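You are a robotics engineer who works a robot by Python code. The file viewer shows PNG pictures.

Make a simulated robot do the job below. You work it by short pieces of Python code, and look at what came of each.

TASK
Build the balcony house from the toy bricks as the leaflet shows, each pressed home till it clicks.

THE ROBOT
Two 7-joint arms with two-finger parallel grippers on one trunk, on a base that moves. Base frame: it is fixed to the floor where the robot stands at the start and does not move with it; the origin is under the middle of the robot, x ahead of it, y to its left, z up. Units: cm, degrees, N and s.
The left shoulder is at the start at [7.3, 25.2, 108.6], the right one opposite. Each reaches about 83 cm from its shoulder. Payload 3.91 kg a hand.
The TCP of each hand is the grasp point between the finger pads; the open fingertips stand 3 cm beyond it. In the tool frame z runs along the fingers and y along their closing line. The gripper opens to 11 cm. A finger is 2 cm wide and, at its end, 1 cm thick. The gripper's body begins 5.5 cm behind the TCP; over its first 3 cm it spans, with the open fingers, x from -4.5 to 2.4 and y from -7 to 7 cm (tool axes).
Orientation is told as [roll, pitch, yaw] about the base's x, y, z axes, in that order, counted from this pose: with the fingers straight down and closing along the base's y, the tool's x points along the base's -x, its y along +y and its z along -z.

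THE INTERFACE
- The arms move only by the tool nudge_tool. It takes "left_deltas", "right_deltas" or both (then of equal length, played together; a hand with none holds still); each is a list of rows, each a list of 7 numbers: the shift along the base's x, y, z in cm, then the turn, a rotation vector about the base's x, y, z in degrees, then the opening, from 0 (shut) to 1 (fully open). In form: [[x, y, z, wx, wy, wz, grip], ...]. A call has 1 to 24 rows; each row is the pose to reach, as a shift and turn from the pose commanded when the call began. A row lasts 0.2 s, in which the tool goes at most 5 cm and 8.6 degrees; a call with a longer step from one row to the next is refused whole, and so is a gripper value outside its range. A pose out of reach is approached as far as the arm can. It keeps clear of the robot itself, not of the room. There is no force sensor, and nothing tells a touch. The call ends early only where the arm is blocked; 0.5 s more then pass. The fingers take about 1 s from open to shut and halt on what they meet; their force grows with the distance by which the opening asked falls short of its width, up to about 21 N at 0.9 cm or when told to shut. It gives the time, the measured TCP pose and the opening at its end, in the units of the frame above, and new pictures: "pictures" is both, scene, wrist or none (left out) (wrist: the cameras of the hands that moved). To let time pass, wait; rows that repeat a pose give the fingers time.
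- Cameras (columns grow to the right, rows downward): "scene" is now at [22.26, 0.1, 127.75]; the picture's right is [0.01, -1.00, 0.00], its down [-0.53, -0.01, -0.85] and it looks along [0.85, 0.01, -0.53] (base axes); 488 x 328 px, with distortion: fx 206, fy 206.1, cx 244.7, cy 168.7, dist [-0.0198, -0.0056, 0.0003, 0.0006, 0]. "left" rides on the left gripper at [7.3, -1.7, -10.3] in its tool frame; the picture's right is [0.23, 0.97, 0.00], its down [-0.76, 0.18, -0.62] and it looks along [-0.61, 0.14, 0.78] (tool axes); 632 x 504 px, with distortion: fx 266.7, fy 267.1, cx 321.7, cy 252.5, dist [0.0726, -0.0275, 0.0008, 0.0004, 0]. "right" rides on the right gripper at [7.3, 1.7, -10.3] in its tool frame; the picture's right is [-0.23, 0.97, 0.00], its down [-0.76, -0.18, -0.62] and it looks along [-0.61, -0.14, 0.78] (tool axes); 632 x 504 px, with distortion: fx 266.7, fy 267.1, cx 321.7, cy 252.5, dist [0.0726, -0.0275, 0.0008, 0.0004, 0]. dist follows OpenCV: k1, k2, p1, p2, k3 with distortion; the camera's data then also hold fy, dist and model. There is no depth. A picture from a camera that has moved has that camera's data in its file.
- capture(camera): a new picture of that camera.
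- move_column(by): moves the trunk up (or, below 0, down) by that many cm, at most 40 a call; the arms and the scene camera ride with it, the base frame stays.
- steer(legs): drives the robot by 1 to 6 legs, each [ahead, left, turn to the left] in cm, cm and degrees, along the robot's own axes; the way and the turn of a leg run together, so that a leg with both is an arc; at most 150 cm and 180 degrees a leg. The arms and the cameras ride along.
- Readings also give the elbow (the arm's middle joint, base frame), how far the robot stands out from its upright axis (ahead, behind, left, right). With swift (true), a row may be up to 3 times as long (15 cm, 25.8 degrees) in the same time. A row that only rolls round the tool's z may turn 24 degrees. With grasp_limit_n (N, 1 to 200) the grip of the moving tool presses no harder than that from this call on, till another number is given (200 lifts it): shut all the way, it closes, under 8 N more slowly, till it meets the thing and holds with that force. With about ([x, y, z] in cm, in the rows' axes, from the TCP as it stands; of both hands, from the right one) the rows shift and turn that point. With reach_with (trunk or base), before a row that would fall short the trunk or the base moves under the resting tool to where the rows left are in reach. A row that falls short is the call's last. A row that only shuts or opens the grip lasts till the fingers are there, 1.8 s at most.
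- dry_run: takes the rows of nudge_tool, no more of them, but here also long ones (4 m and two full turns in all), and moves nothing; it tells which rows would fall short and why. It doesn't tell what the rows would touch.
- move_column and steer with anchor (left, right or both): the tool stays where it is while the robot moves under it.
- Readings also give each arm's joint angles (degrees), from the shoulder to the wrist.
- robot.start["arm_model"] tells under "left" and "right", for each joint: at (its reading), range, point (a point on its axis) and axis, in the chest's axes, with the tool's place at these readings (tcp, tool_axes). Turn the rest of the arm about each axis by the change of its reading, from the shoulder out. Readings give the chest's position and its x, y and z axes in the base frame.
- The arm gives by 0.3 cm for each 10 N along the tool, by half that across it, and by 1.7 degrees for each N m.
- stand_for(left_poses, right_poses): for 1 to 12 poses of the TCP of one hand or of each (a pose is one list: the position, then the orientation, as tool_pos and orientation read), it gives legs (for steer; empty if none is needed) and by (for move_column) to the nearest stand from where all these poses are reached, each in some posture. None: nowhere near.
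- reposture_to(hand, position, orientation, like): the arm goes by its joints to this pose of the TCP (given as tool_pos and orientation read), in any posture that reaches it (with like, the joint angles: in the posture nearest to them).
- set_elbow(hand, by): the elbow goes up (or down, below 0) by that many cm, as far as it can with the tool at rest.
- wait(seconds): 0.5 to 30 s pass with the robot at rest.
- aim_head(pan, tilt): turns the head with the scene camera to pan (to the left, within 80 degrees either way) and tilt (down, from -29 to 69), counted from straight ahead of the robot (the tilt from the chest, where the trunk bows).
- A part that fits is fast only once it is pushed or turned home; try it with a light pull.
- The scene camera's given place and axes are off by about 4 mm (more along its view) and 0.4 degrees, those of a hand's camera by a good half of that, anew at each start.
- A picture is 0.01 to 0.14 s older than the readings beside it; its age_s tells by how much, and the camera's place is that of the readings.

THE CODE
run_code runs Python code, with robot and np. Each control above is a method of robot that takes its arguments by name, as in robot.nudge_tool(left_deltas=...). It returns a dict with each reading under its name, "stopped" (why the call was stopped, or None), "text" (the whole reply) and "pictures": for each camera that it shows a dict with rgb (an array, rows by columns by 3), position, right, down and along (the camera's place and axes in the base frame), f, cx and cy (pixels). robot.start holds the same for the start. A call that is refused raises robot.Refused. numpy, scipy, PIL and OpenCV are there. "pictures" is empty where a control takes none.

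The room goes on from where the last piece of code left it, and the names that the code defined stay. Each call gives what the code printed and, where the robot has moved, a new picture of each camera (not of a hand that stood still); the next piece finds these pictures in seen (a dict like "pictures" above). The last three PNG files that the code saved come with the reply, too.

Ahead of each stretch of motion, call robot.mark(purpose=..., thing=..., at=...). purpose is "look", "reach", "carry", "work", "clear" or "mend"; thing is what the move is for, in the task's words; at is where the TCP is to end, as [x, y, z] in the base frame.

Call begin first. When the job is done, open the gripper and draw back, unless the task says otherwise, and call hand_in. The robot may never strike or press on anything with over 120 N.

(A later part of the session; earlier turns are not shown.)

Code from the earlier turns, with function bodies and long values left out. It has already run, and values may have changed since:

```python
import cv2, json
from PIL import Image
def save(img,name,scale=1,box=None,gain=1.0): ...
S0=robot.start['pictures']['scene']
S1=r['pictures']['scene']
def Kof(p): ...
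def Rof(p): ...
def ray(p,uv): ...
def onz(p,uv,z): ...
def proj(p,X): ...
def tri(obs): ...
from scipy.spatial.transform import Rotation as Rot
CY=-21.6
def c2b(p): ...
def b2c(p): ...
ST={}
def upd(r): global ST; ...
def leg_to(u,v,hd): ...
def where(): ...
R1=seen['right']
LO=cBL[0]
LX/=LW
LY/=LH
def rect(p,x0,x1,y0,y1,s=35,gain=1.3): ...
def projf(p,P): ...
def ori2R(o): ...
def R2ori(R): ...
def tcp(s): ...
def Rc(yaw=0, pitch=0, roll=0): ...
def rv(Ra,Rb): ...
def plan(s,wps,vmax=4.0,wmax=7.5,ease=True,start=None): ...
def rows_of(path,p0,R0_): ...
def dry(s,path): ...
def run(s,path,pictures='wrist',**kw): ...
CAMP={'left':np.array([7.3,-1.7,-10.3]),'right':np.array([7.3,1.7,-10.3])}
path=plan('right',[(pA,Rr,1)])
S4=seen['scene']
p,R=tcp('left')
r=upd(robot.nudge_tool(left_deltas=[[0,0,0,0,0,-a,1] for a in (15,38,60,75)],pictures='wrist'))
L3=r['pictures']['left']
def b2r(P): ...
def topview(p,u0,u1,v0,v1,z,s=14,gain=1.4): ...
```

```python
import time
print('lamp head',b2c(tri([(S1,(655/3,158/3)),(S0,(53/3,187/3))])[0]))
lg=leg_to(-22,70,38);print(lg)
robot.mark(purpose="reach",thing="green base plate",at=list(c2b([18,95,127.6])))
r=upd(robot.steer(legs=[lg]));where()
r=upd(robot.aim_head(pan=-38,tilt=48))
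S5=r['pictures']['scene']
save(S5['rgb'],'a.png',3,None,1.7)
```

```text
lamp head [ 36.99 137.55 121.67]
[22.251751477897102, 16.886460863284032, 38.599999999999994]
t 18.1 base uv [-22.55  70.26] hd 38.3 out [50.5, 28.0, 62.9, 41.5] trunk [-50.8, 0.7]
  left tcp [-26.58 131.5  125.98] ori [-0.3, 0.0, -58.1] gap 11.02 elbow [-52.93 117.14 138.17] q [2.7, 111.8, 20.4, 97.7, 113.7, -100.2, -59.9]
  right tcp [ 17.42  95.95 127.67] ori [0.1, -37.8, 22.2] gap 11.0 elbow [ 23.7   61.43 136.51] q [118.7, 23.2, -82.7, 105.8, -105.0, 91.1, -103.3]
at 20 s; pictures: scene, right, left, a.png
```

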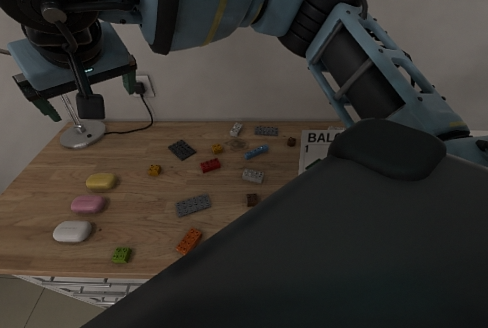

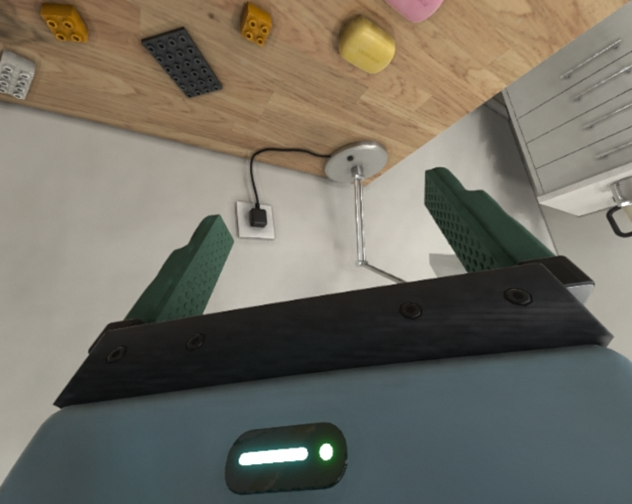

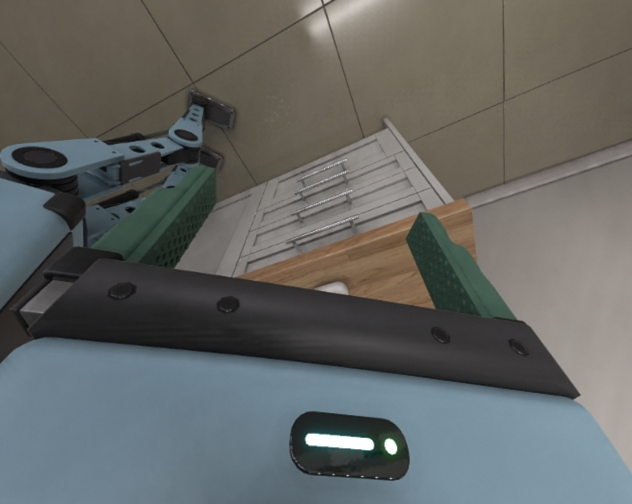

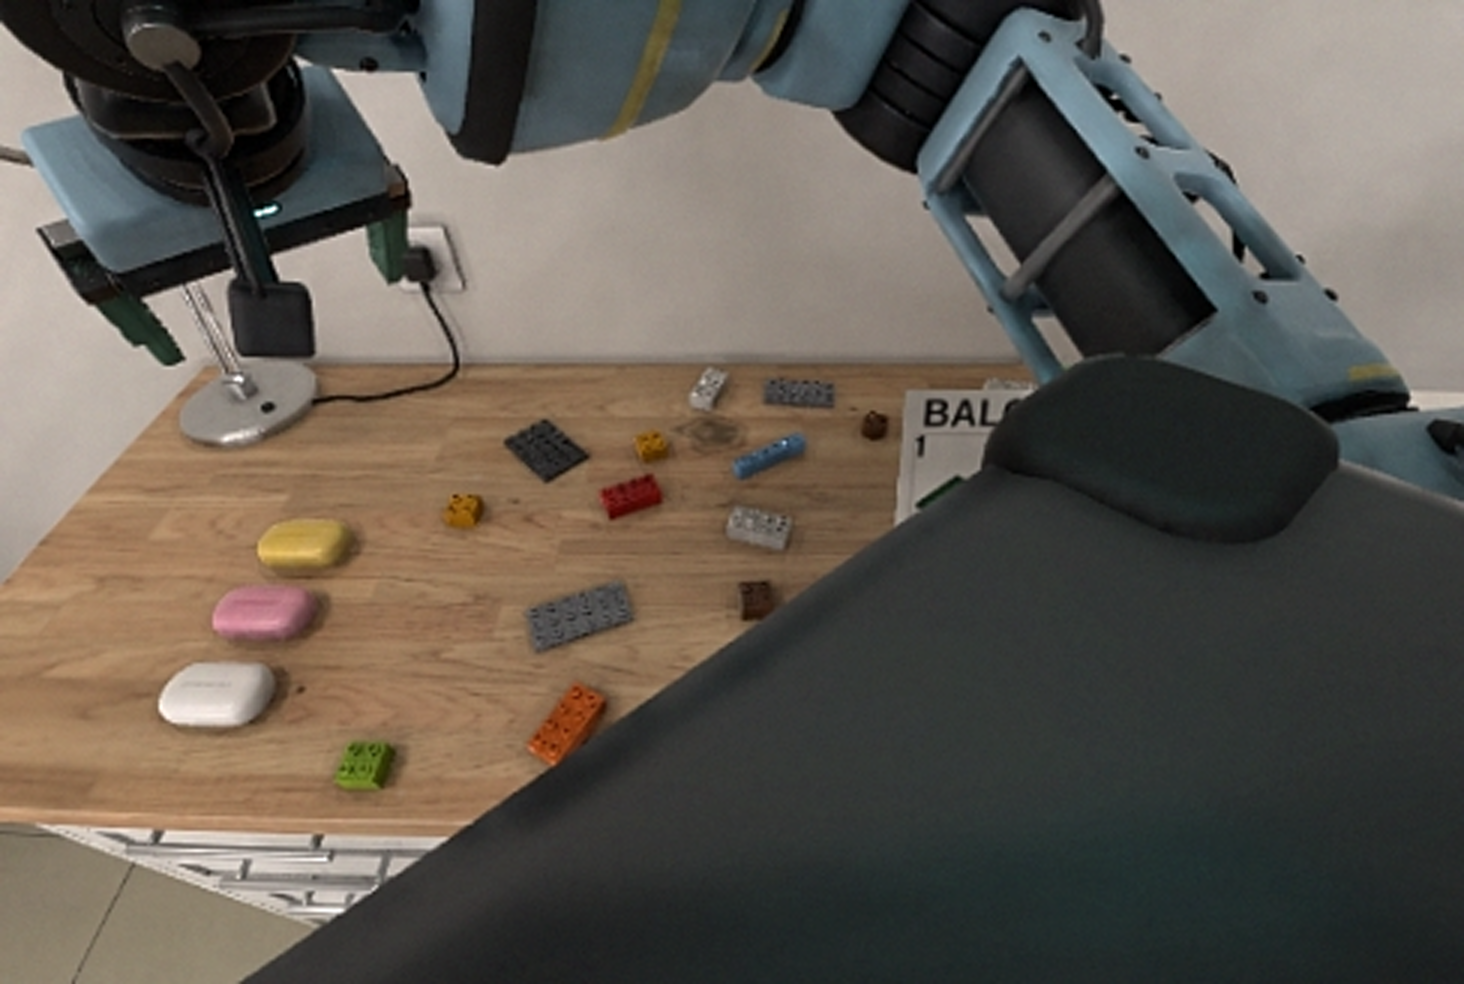

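```python
from scipy.optimize import least_squares
R4=seen['right']
AM=robot.start['arm_model']['right']
AQ=np.array(AM['at']);AP=np.array(AM['point']);AA=np.array(AM['axis']);AA/=np.linalg.norm(AA,axis=1)[:,None]
ATCP=np.array(AM['tcp']);AR=np.array(AM['tool_axes']).T;ALIM=np.array(AM['range'])
def chest(): return np.array(ST['chest position']),np.array(ST['chest axes']).T
def fk(q,ch=None):
    cp,cR=chest() if ch is None else ch
    R=cR.copy();t=cp.copy();pts=[];axs=[]
    Rs=Rot.from_rotvec(AA*np.radians(np.array(q)-AQ)[:,None]).as_matrix()
    for i in range(7):
        pts.append(R@AP[i]+t);axs.append(R@AA[i])
        t=R@(AP[i]-Rs[i]@AP[i])+t;R=R@Rs[i]
    return R@ATCP+t,R@AR,np.array(pts),np.array(axs)
p,R,pts,axs=fk(ST['right_joint angles'])
print(p,tcp('right')[0],rv(R,tcp('right')[1]));print(b2c(pts));print(b2c(ST['right_elbow']))
def swivel(pts):
    S,E,W=pts[1],pts[3],pts[5];n=(W-S)/np.linalg.norm(W-S)
    up=np.array([0,0,1.])-n*n[2];up/=np.linalg.norm(up);rt=np.cross(n,up)
    return np.degrees(np.arctan2((E-S)@rt,(E-S)@up))
print('swivel (0 up, 90 out to the right)',swivel(pts))
# overlay for link radii
a=np.clip(S4['rgb']*1.8,0,255).astype(np.uint8);a=cv2.resize(a,None,fx=3,fy=3,interpolation=cv2.INTER_CUBIC)
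ch=(np.array([25.36,55.23,125.81]),np.array([[0.9151,-0.3733,-0.1521],[0.3777,0.9259,-0.0001],[0.1409,-0.0573,0.9884]]).T)
_,_,pp,_=fk([118.6,23.2,-82.7,105.9,-105.2,90.9,-103.1],ch)
for P in [pp[3],pp[4],(pp[3]+pp[5])/2,pp[5],pp[6]]:
    uv=proj(S4,P)[0]*3+1;d=np.linalg.norm(P-S4['position'])
    n=(P-S4['position'])/d;e1=np.cross(n,[0,0,1]);e1/=np.linalg.norm(e1);e2=np.cross(n,e1)
    c=projf(S4,P+5*(np.cos(np.linspace(0,6.28,40))[:,None]*e1+np.sin(np.linspace(0,6.28,40))[:,None]*e2))*3+1
    cv2.polylines(a,[c.astype(np.int32)],True,(255,255,0),1)
Image.fromarray(a).save('a.png')
Image.fromarray(topview(S5,-3,62,30,120,92.5,15,1.8)).save('b.png')
```

```text
[ 95.28  79.65 127.84] [ 95.24  79.68 127.77] [0.02 0.1  0.05]
[[-10.44  56.4  125.56]
 [ -6.1   50.91 125.56]
 [  3.1   53.16 128.72]
 [ 23.64  61.16 136.84]
 [ 20.63  70.61 139.52]
 [  9.14  87.74 142.83]
 [ 11.57  90.09 138.49]]
[ 23.7   61.43 136.51]
swivel (0 up, 90 out to the right) 84.97379240991492
at 20 s; pictures: a.png, b.png
```

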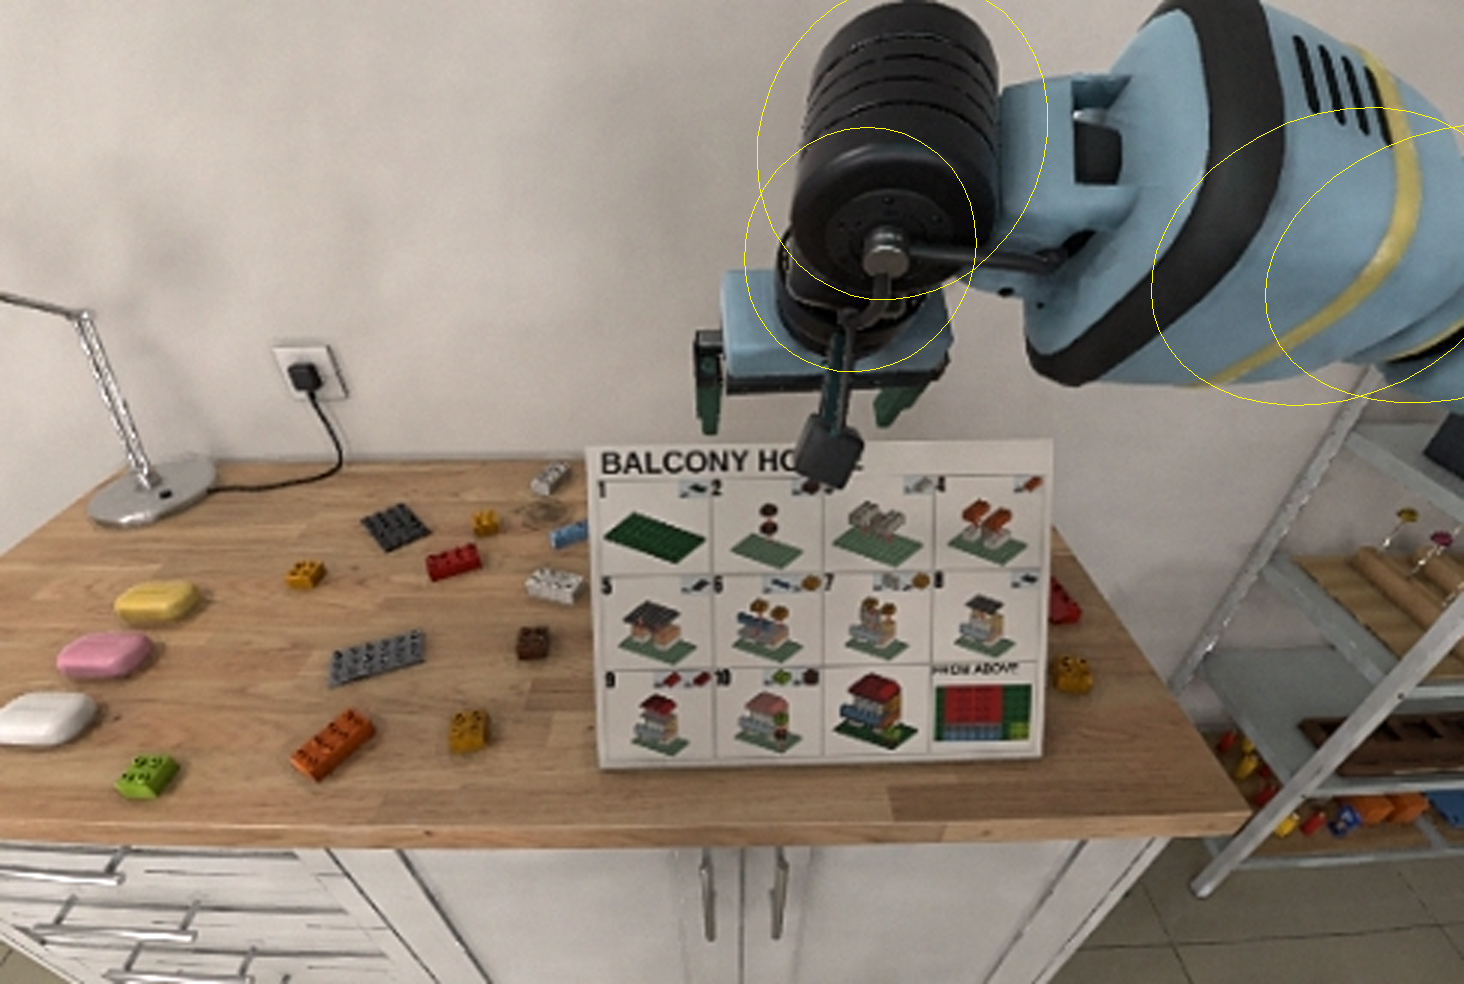

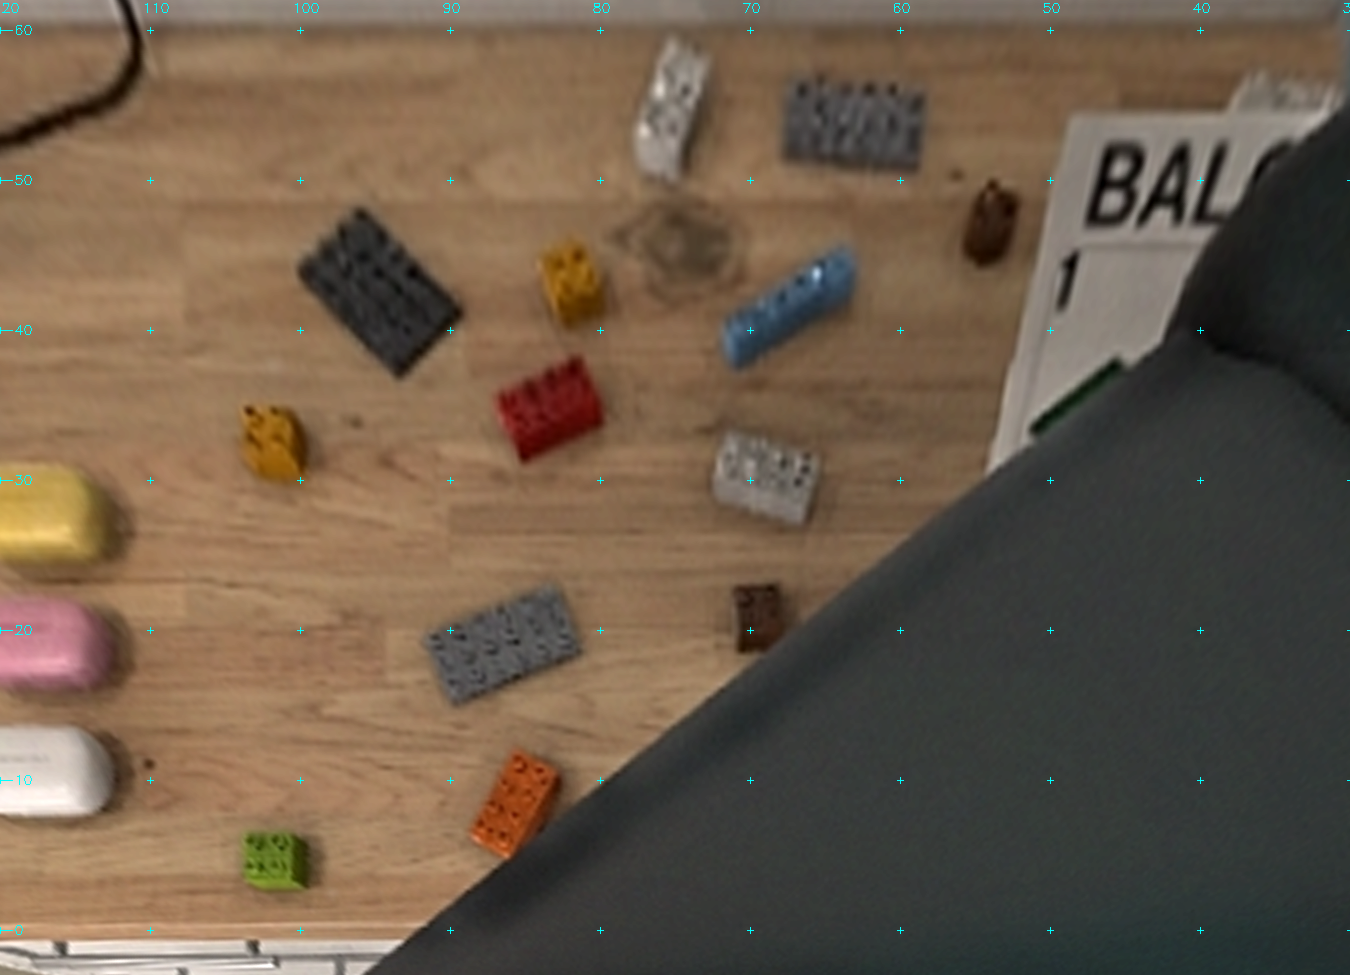

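```python
PICS=[]
def keep(r,name):
    p=dict(r['pictures']['right']);p['tcp']=tcp('right');p['gap']=ST['right_finger_gap'];p['name']=name;PICS.append(p);return p
def sw():
    return swivel(fk(ST['right_joint angles'])[2])
w1=(c2b([29,72,125]),Rc(10,-8),1);w2=(c2b([35,36,125]),Rc(-10,-8),1)
pa=plan('right',[w1]);pb=plan('right',[w1,w2])
print(dry('right',pb))
robot.mark(purpose="reach",thing="green base plate",at=list(w2[0]))
r=run('right',pa);V1=keep(r,'V1');where();print(sw())
r=run('right',plan('right',[w2]));V2=keep(r,'V2');where();print(sw())
Image.fromarray(topview(V1,5,62,30,120,92.5,17,1.2)).save('a.png')
Image.fromarray(topview(V2,5,62,-5,85,92.5,17,1.2)).save('b.png')
```

```text
right hand would fall short: row 14, 15, 16, 17, 18 (row 14: joint 1, 6 at its end (1 is at the shoulder); short by 0.6 cm and 0.0 degrees; another posture of the arm reaches the last pose; with reach_with the robot looks for a place from which the rows are in reach)
t 21.8 base uv [-22.54  70.28] hd 38.3 out [49.6, 28.0, 62.8, 57.1] trunk [-50.8, 0.7]
  left tcp [-26.59 131.45 125.88] ori [-0.3, 0.0, -58.1] gap 11.02 elbow [-53.42 117.04 138.69] q [2.2, 111.9, 20.4, 97.6, 113.8, -100.0, -60.0]
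  right tcp [ 29.18  72.06 124.92] ori [0.0, 8.0, -11.8] gap 11.0 elbow [ 25.08  43.87 134.45] q [122.6, 53.7, -91.9, 96.0, -65.5, 108.1, -104.7]
92.23165777242096
t 23.8 base uv [-22.55  70.29] hd 38.3 out [41.8, 28.0, 62.8, 64.2] trunk [-50.8, 0.7]
  left tcp [-26.58 131.48 125.88] ori [-0.3, 0.0, -58.1] gap 11.02 elbow [-52.52 116.98 138.38] q [2.8, 111.8, 20.4, 97.7, 113.7, -100.2, -59.9]
  right tcp [ 32.91  50.58 124.94] ori [0.0, 7.9, -23.5] gap 11.0 elbow [ 17.82  28.26 131.79] q [168.3, 80.5, -135.2, 100.8, -68.3, 115.5, -118.0]
99.83021977300555
at 24 s; pictures: scene, right, a.png, b.png
```

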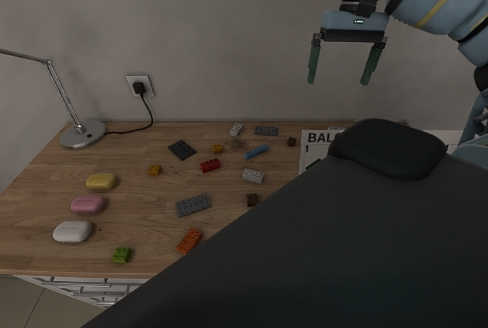

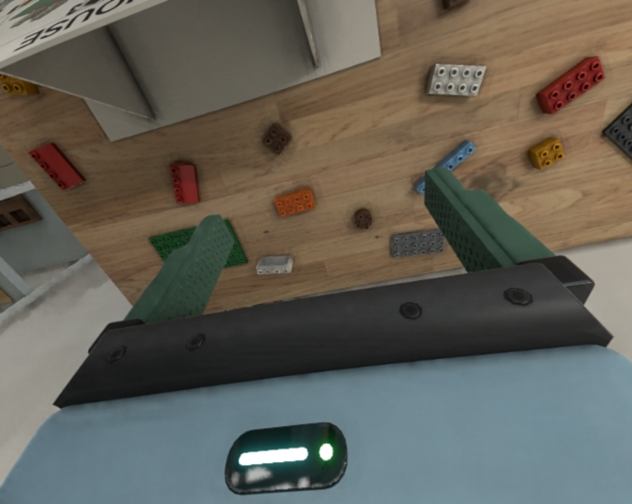

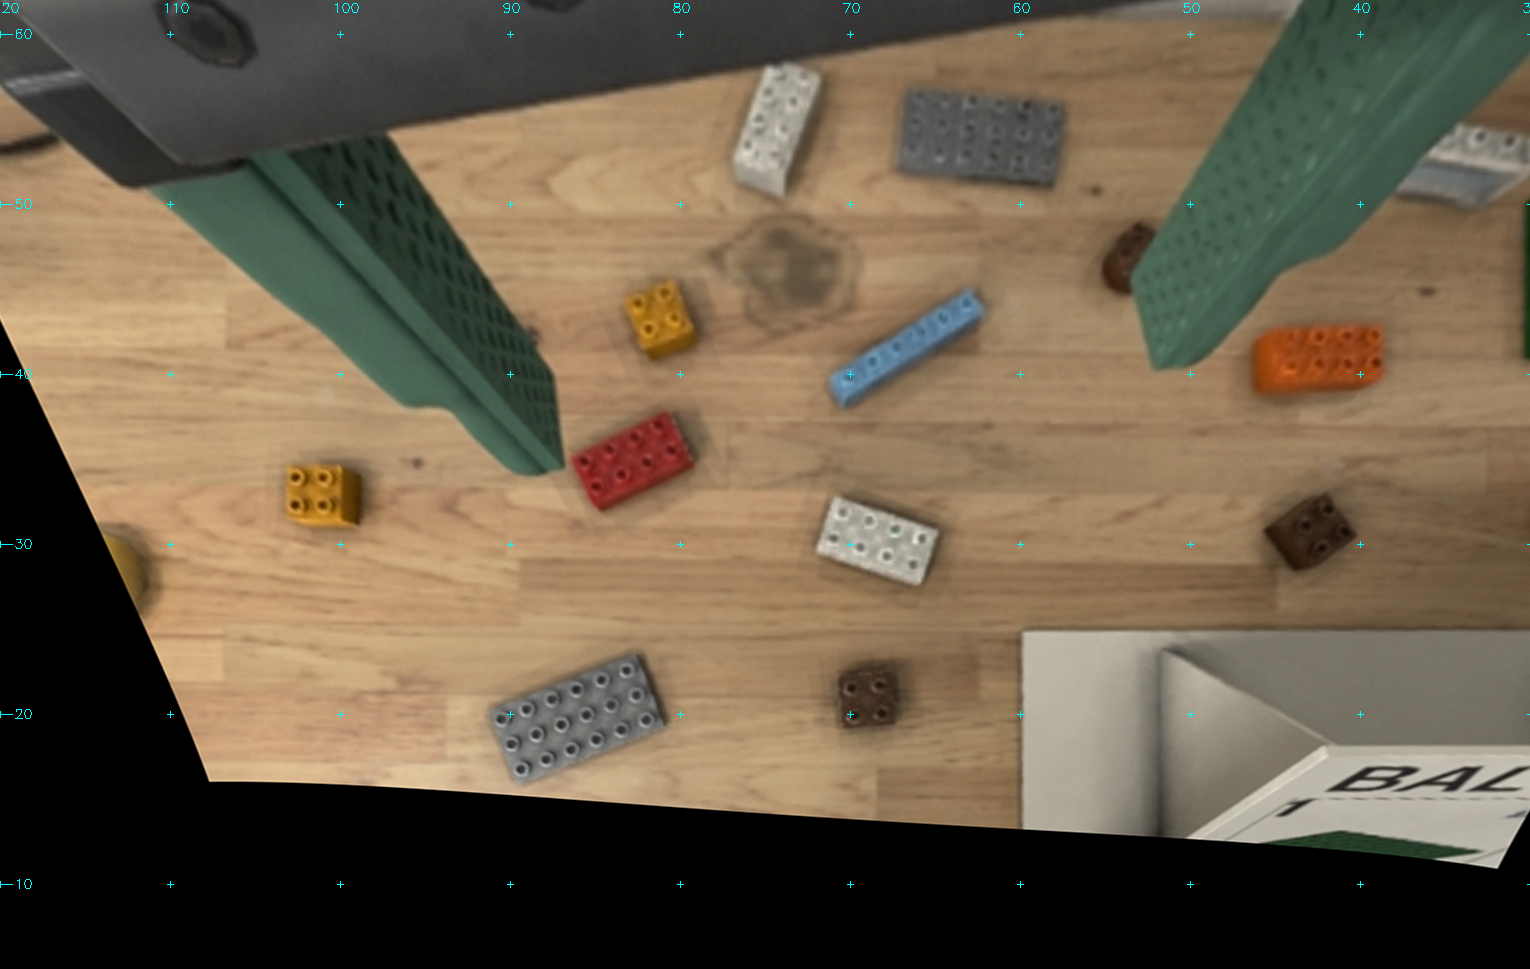

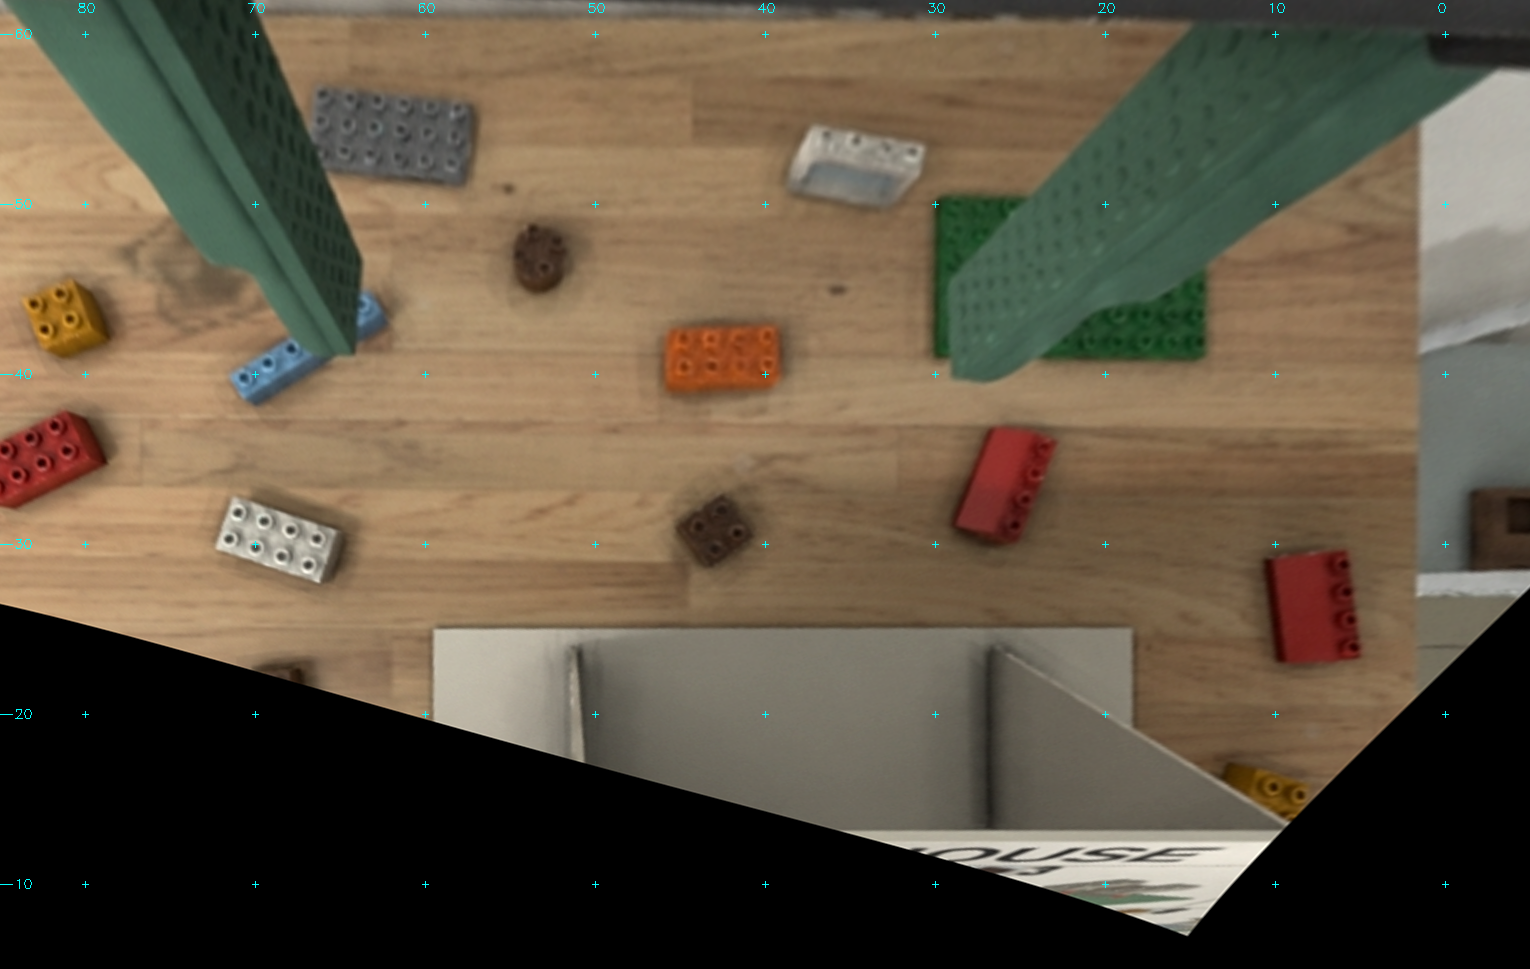

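```python
def jac(q,ch):
    p,R,pts,axs=fk(q,ch)
    J=np.vstack([np.cross(axs,p-pts).T/100,axs.T])
    return p,R,pts,J
def track(q,path,ch=None,k0=0.0,qref=None,sub=2):
    ch=chest() if ch is None else ch
    q=np.array(q,float);out=[];pp,RR=fk(q,ch)[:2]
    for P,Rr_,_ in path:
        for a in np.arange(1,sub+1)/sub:
            pt=pp+(P-pp)*a;Rt=Rot.from_rotvec(np.radians(rv(RR,Rr_))*a).as_matrix()@RR
            for it in range(3):
                p,R,pts,J=jac(q,ch)
                e=np.r_[(pt-p)/100,np.radians(rv(R,Rt))]
                Jp=J.T@np.linalg.inv(J@J.T+1e-6*np.eye(6))
                dq=Jp@e
                if k0 and it==0: dq+=k0*(np.eye(7)-Jp@J)@np.radians(qref-q)
                q=np.clip(q+np.degrees(dq),ALIM[:,0],ALIM[:,1])
        pp,RR=P,Rr_;out.append(q.copy())
    return np.array(out)
q0=[118.7,23.2,-82.7,105.8,-105.0,91.1,-103.3]
mid=ALIM.mean(1)
for k0 in(0,0.01,0.03):
    qs=track(q0,pa,k0=k0,qref=mid);print(k0,qs[-1],swivel(fk(qs[-1])[2]))
print('real [122.6, 53.7, -91.9, 96.0, -65.5, 108.1, -104.7] 92.2')
ch0=(np.array([b for b in c2b([-37.36+5.5,47.28,109.65])]),Rot.from_euler('z',-22.2,degrees=True).as_matrix()@np.array([[0.8595,0,-0.5112],[0,1,0],[0.5112,0,0.8595]]).T)
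for k0 in(0,0.01,0.03):
    qs=track(AQ,path,ch0,k0=k0,qref=mid);print(k0,qs[-1],swivel(fk(qs[-1],ch0)[2]))
print('real [145.2, 24.2, -81.4, 116.3, -99.4, 94.6, -93.7]',swivel(fk([145.2,24.2,-81.4,116.3,-99.4,94.6,-93.7],ch0)[2]),swivel(fk(AQ,ch0)[2]))
```

```text
0 [ 114.53   53.48  -79.76   96.61  -68.82  113.33 -102.08] 99.5088088427826
0.01 [ 112.79   53.27  -77.34   96.61  -69.58  114.39 -101.64] 100.9857203089597
0.03 [ 110.25   52.87  -73.79   96.61  -70.69  115.   -101.  ] 103.17648195769189
real [122.6, 53.7, -91.9, 96.0, -65.5, 108.1, -104.7] 92.2
0 [ 139.81   23.29  -75.88  116.74 -102.81   99.79  -94.6 ] 87.24281553028524
0.01 [ 138.64   23.01  -74.65  116.74 -103.5   100.95  -94.88] 88.5924150919779
0.03 [ 137.54   22.72  -73.48  116.74 -104.17  102.05  -95.15] 89.8825034194037
real [145.2, 24.2, -81.4, 116.3, -99.4, 94.6, -93.7] 81.26488591451361 100.50335240548866
at 24 s; pictures: none, as the robot has not moved
```

```python
from scipy.spatial import cKDTree
def rodr(a,th):
    K=np.array([[0,-a[2],a[1]],[a[2],0,-a[0]],[-a[1],a[0],0]])
    return np.eye(3)+np.sin(th)*K+(1-np.cos(th))*K@K
AK=np.array([[[0,-a[2],a[1]],[a[2],0,-a[0]],[-a[1],a[0],0]] for a in AA]);AK2=AK@AK
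def fk(q,ch=None):
    cp,cR=chest() if ch is None else ch
    R=cR;t=cp;pts=np.empty((7,3));axs=np.empty((7,3))
    th=np.radians(np.asarray(q)-AQ)
    Rs=np.eye(3)+np.sin(th)[:,None,None]*AK+(1-np.cos(th))[:,None,None]*AK2
    for i in range(7):
        pts[i]=R@AP[i]+t;axs[i]=R@AA[i]
        R=R@Rs[i];t=pts[i]-R@AP[i]
    return R@ATCP+t,R@AR,pts,axs
def rvf(Ra,Rb):
    return cv2.Rodrigues(Rb@Ra.T)[0].ravel()
lp=[]
for x in np.arange(0,42.4,1.0):
    for y in np.arange(0,30.3,1.0): lp.append(LO+x*LX+y*LY)
for v in(26.3,51.3):
    for a in np.linspace(0,1,28): lp.append(c2b([24.5-a*5,v,91.5+a*23]))
LT=cKDTree(np.array(lp));WALL=60.8
def spheres(q,ch):
    p,R,pts,axs=fk(q,ch);S,E,W=pts[1],pts[3],pts[5];out=[]
    for a in np.linspace(0,1,9): out.append((*(S+(E-S)*a),6.5))
    n=(E-W)/np.linalg.norm(E-W)
    for d,r_ in((3,4.8),(6,5.2),(10,7.3),(13,7.3),(16,7.2),(19,6.6),(22,6),(26,5.5)): out.append((*(W+n*d),r_))
    for d in(-2,2): out.append((*(W+axs[5]*d),4.6))
    out.append((*(p-R[:,2]*13),4.6))
    for y in(-4.5,0,4.5):
        for x in(-2.5,0.4): out.append((*(p+R@np.array([x,y,-7.5])),2.8))
    out.append((*(p+R@(CAMP['right']+[0.9,0.2,-1.2])),2.8))
    return np.array(out)
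def clear(q,ch=None):
    s=spheres(q,chest() if ch is None else ch)
    d=LT.query(s[:,:3])[0]-s[:,3]
    return d.min(),(WALL-b2c(s[:,:3])[:,0]-s[:,3]).min()
def ik(P,Rt,swv,ch,q0=(100,25,-110,70,-60,70,-60)):
    q=np.array(q0,float)
    for it in range(40):
        p,R,pts,axs=fk(q,ch)
        s0=swivel(pts)
        e=np.r_[(P-p)/30,rvf(R,Rt),np.radians(swv-s0)*0.5]
        if np.abs(e).max()<1e-4: return q
        J=np.vstack([np.cross(axs,p-pts).T/30,axs.T,np.zeros((1,7))])
        for j in range(4):
            pp=pts.copy()
            for m in(3,5):
                if m>j: pp[m]=pts[m]+np.cross(axs[j],pts[m]-pts[j])*1e-4
            J[6,j]=np.radians(swivel(pp)-s0)/1e-4*0.5
        dq=J.T@np.linalg.solve(J@J.T+1e-4*np.eye(7),e);m=np.abs(dq).max()
        q+=np.degrees(dq*min(1,0.5/m));q[3]=max(q[3],8)
    return None
cp,cR=chest();CHR=b2r(cp);CHM=Rot.from_euler('z',-ST['robot x, y, heading'][2],degrees=True).as_matrix()@cR
def stand_u(h): return -4.6-9.5*np.cos(np.radians(h))-17*abs(np.sin(np.radians(h)))-(2 if abs(h)<15 else 0)
def chest_at(v,h,u=None):
    Rz=Rot.from_euler('z',CY+h,degrees=True).as_matrix()
    return c2b([stand_u(h) if u is None else u,v,0])+Rz@CHR,Rz@CHM
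def margin(q): return np.minimum(q-ALIM[:,0],ALIM[:,1]-q)
T=dict(site=(19,102,100),plate=(45.8,22,95),brownA=(21,69,95),brownB=(30.7,43,95),whiteA=(30.3,68.5,95),whiteB=(53.5,74.5,95),orangeB=(41,42.7,95),grayB=(53.8,62.3,95),window=(51,35,97),slopeA=(33.5,26,95),slopeB=(26.3,8,95),yelD=(14.5,11,95))
t0=time.time()
for n,t in T.items():
    print(n)
    for h in(15,38):
        res=[]
        for v in range(int(t[1])-36,int(t[1])+45,8):
            ch=chest_at(v,h);best=None
            for s_ in(30,45,60,75,90):
                q=ik(c2b(t),Rc(20),s_,ch)
                if q is None or margin(q)[:6].min()<3 or q[3]<20: continue
                c=clear(q,ch)[0]
                if best is None or c>best[0]: best=(c,s_,q)
            if best: res.append('v%d:%.0f(s%d)'%(v,best[0],best[1]))
        print('   h',h,' '.join(res))
print(time.time()-t0)
```

```text
site
   h 15 v82:18(s30) v90:20(s30) v98:24(s30) v106:22(s45) v114:17(s60) v122:13(s75) v130:16(s90) v138:25(s90) v146:31(s90)
   h 38 v66:10(s45) v74:12(s45) v82:15(s45) v90:17(s45) v98:16(s60) v106:11(s75) v130:22(s75) v138:29(s75) v146:33(s75)
plate
   h 15 v26:7(s75) v34:6(s60) v42:5(s45) v50:4(s45) v58:1(s60) v66:1(s45)
   h 38 v10:10(s90) v18:10(s90) v26:10(s75) v34:9(s60) v42:6(s60) v50:3(s75) v58:-1(s75)
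brownA
   h 15 v49:-5(s45) v57:-3(s30) v65:-3(s45) v73:-3(s45) v81:-5(s60) v89:-5(s60) v97:-4(s75) v105:-1(s75) v113:1(s75)
   h 38 v33:-6(s45) v41:-5(s45) v49:-4(s45) v57:-3(s45) v65:-4(s60) v73:-5(s90) v81:-7(s75) v89:-5(s75) v97:-3(s75) v105:-0(s75) v113:2(s75)
brownB
   h 15 v23:-4(s45) v31:-1(s45) v39:0(s45) v47:1(s45) v55:-1(s60) v63:-2(s60) v71:-3(s60) v79:-6(s75) v87:-6(s75)
   h 38 v15:-2(s60) v23:1(s60) v31:2(s60) v39:2(s60) v47:1(s60) v55:-2(s75) v63:-4(s75) v71:-5(s75) v79:-6(s75) v87:-6(s75)
whiteA
   h 15 v48:-3(s45) v56:-1(s45) v64:0(s45) v72:1(s45) v80:-0(s60) v88:-1(s60) v96:-3(s60) v104:-6(s75) v112:-3(s75)
   h 38 v40:-2(s45) v48:1(s60) v56:2(s60) v64:2(s60) v72:1(s60) v80:-1(s75) v88:-4(s75) v96:-5(s75) v104:-5(s75) v112:-2(s75)
whiteB
   h 15 
   h 38 v78:1(s45) v86:3(s45) v94:3(s60) v102:6(s60) v110:12(s45)
orangeB
   h 15 v38:3(s45) v46:4(s45) v54:5(s45) v62:2(s60) v70:1(s60) v78:0(s60) v86:-1(s60)
   h 38 v22:-0(s45) v30:4(s45) v38:3(s60) v46:4(s60) v54:4(s60) v62:0(s75) v70:-1(s75) v78:-2(s75) v86:-3(s75)
grayB
   h 15 
   h 38 v66:0(s45) v74:2(s45) v82:2(s45) v90:2(s45) v98:3(s45)
window
   h 15 v47:-0(s45) v55:2(s45) v63:2(s45) v71:-0(s45)
   h 38 v31:1(s45) v39:3(s45) v47:2(s60) v55:3(s60) v63:2(s60) v71:2(s60) v79:-0(s60)
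slopeA
   h 15 v6:-1(s90) v14:1(s75) v22:1(s60) v30:1(s60) v38:1(s60) v46:-0(s60) v54:-2(s60) v62:-6(s75) v70:-6(s75)
   h 38 v-2:1(s90) v6:1(s60) v14:1(s60) v22:1(s60) v30:1(s60) v38:1(s75) v46:-1(s90) v54:-4(s75) v62:-6(s75) v70:-6(s90)
slopeB
   h 15 v-12:7(s90) v-4:7(s75) v4:7(s75) v12:7(s60) v20:7(s60) v28:6(s60) v36:6(s75) v44:6(s75) v52:6(s90)
   h 38 v-20:7(s90) v-12:7(s75) v-4:7(s75) v4:7(s60) v12:7(s60) v20:7(s75) v28:6(s75) v36:6(s75) v44:6(s75) v52:6(s75)
yelD
   h 15 v-9:0(s60) v-1:0(s30) v7:0(s45) v15:0(s60) v23:0(s90) v31:0(s75) v39:0(s75) v47:0(s90) v55:0(s75)
   h 38 v-25:0(s90) v-17:0(s60) v-9:0(s75) v-1:0(s45) v7:0(s90) v15:0(s75) v47:0(s90)
19.495372772216797
at 24 s; pictures: none, as the robot has not moved
```

```python
class Arm:
    def __init__(s,name):
        m=robot.start['arm_model'][name];s.name=name;s.sg=1 if name=='right' else -1
        s.Q=np.array(m['at']);s.P=np.array(m['point']);s.A=np.array(m['axis']);s.A/=np.linalg.norm(s.A,axis=1)[:,None]
        s.T=np.array(m['tcp']);U,_,Vt=np.linalg.svd(np.array(m['tool_axes']).T);s.R=U@Vt;s.L=np.array(m['range'])
        s.K=np.array([[[0,-a[2],a[1]],[a[2],0,-a[0]],[-a[1],a[0],0]] for a in s.A]);s.K2=s.K@s.K
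    def fk(s,q,cp,cR):
        n=len(q);R=np.broadcast_to(cR,(n,3,3));t=np.broadcast_to(cp,(n,3));pts=np.empty((n,7,3));axs=np.empty((n,7,3))
        th=np.radians(q-s.Q)
        for i in range(7):
            pts[:,i]=R@s.P[i]+t;axs[:,i]=R@s.A[i]
            R=R@(np.eye(3)+np.sin(th[:,i])[:,None,None]*s.K[i]+(1-np.cos(th[:,i]))[:,None,None]*s.K2[i]);t=pts[:,i]-R@s.P[i]
        return R@s.T+t,R@s.R,pts,axs
    def swv(s,S,E,W):
        n=W-S;n=n/np.linalg.norm(n,axis=1)[:,None];up=np.array([0,0,1.])-n*n[:,2:3];up/=np.linalg.norm(up,axis=1)[:,None];rt=np.cross(n,up)*s.sg
        return np.arctan2(((E-S)*rt).sum(1),((E-S)*up).sum(1))
    def ik(s,P,Rt,sw_,cp,cR,q0=None,iters=30):
        n=len(P)
        if q0 is None: q0=[100,25,-110,70,-60,70,-60] if s.sg>0 else s.q0
        q=np.broadcast_to(np.array(q0,float),(n,7)).copy()
        for it in range(iters):
            p,R,pts,axs=s.fk(q,cp,cR);S,E,W=pts[:,1],pts[:,3],pts[:,5];s0=s.swv(S,E,W)
            e=np.c_[(P-p)/30,Rot.from_matrix(Rt@R.transpose(0,2,1)).as_rotvec(),(np.radians(sw_)-s0)*.5]
            J=np.zeros((n,7,7));J[:,:3]=np.cross(axs,p[:,None]-pts).transpose(0,2,1)/30;J[:,3:6]=axs.transpose(0,2,1)
            for j in range(4):
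                J[:,6,j]=(s.swv(S,E+(np.cross(axs[:,j],E-pts[:,j])*1e-4 if j<3 else 0),W+np.cross(axs[:,j],W-pts[:,j])*1e-4)-s0)/1e-4*.5
            dq=(J.transpose(0,2,1)@np.linalg.solve(J@J.transpose(0,2,1)+1e-4*np.eye(7),e[...,None]))[...,0]
            q+=np.degrees(dq*np.minimum(1,.5/np.maximum(np.abs(dq).max(1),1e-9))[:,None]);q[:,3]=np.maximum(q[:,3],8)
        q[:,6]=(q[:,6]+180)%360-180
        return q,np.abs(e).max(1)<2e-3
    def spheres(s,q,cp,cR):
        p,R,pts,axs=s.fk(q,cp,cR);S,E,W=pts[:,1],pts[:,3],pts[:,5];C=[];r=[]
        for a in np.linspace(0,1,9): C.append(S+(E-S)*a);r.append(6.5)
        n=(E-W)/np.linalg.norm(E-W,axis=1)[:,None]
        for d,r_ in((3,4.8),(6,5.2),(10,7.3),(13,7.3),(16,7.2),(19,6.6),(22,6),(26,5.5)): C.append(W+n*d);r.append(r_)
        for d in(-2,2): C.append(W+axs[:,5]*d);r.append(4.6)
        C.append(p-R[:,:,2]*13);r.append(4.6)
        for y in(-4.5,0,4.5):
            for x in(-2.5,0.4): C.append(p+R@np.array([x,y,-7.5]));r.append(2.8)
        C.append(p+R@(CAMP[s.name]+[0.9,0,-1.2]));r.append(2.8)
        for y in(-5.5,5.5): C.append(p+R@np.array([0,y,0.]));r.append(1.5)
        return np.stack(C,1),np.array(r)
    def clear(s,q,cp,cR):
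        C,r=s.spheres(q,cp,cR)
        d=LT.query(C.reshape(-1,3))[0].reshape(C.shape[:2])-r
        return d.min(1),(WALL-b2c(C)[...,0]-r).min(1)
    def margin(s,q): return np.minimum(q-s.L[:,0],s.L[:,1]-q)
ARM={n:Arm(n) for n in('left','right')}
print(ARM['left'].fk(np.array([ST['left_joint angles']]),*chest())[0],ST['left_tool_pos'])
# mirror posture for the left arm
qr=np.array([[100,25,-110,70,-60,70,-60.]]);pr=ARM['right'].fk(qr,np.zeros(3),np.eye(3))
import itertools
for sg in itertools.product((1,-1),repeat=4):
    ql=qr*np.array([1,1,sg[0],1,sg[1],sg[2],sg[3]]);pl=ARM['left'].fk(ql,np.zeros(3),np.eye(3))
    if np.abs(pl[0]*[1,-1,1]-pr[0]).max()<1: print(sg,ql,pl[1][0,:,0],pr[1][0,:,0])
```

```text
[[ 67.48 129.02 125.9 ]] [67.39, 129.03, 125.88]
(1, 1, 1, 1) [[ 100.   25. -110.   70.  -60.   70.  -60.]] [-0.12 -0.95  0.3 ] [-0.12  0.95  0.3 ]
(1, 1, 1, -1) [[ 100.   25. -110.   70.  -60.   70.   60.]] [ 0.92  0.36 -0.16] [-0.12  0.95  0.3 ]
at 24 s; pictures: none, as the robot has not moved
```

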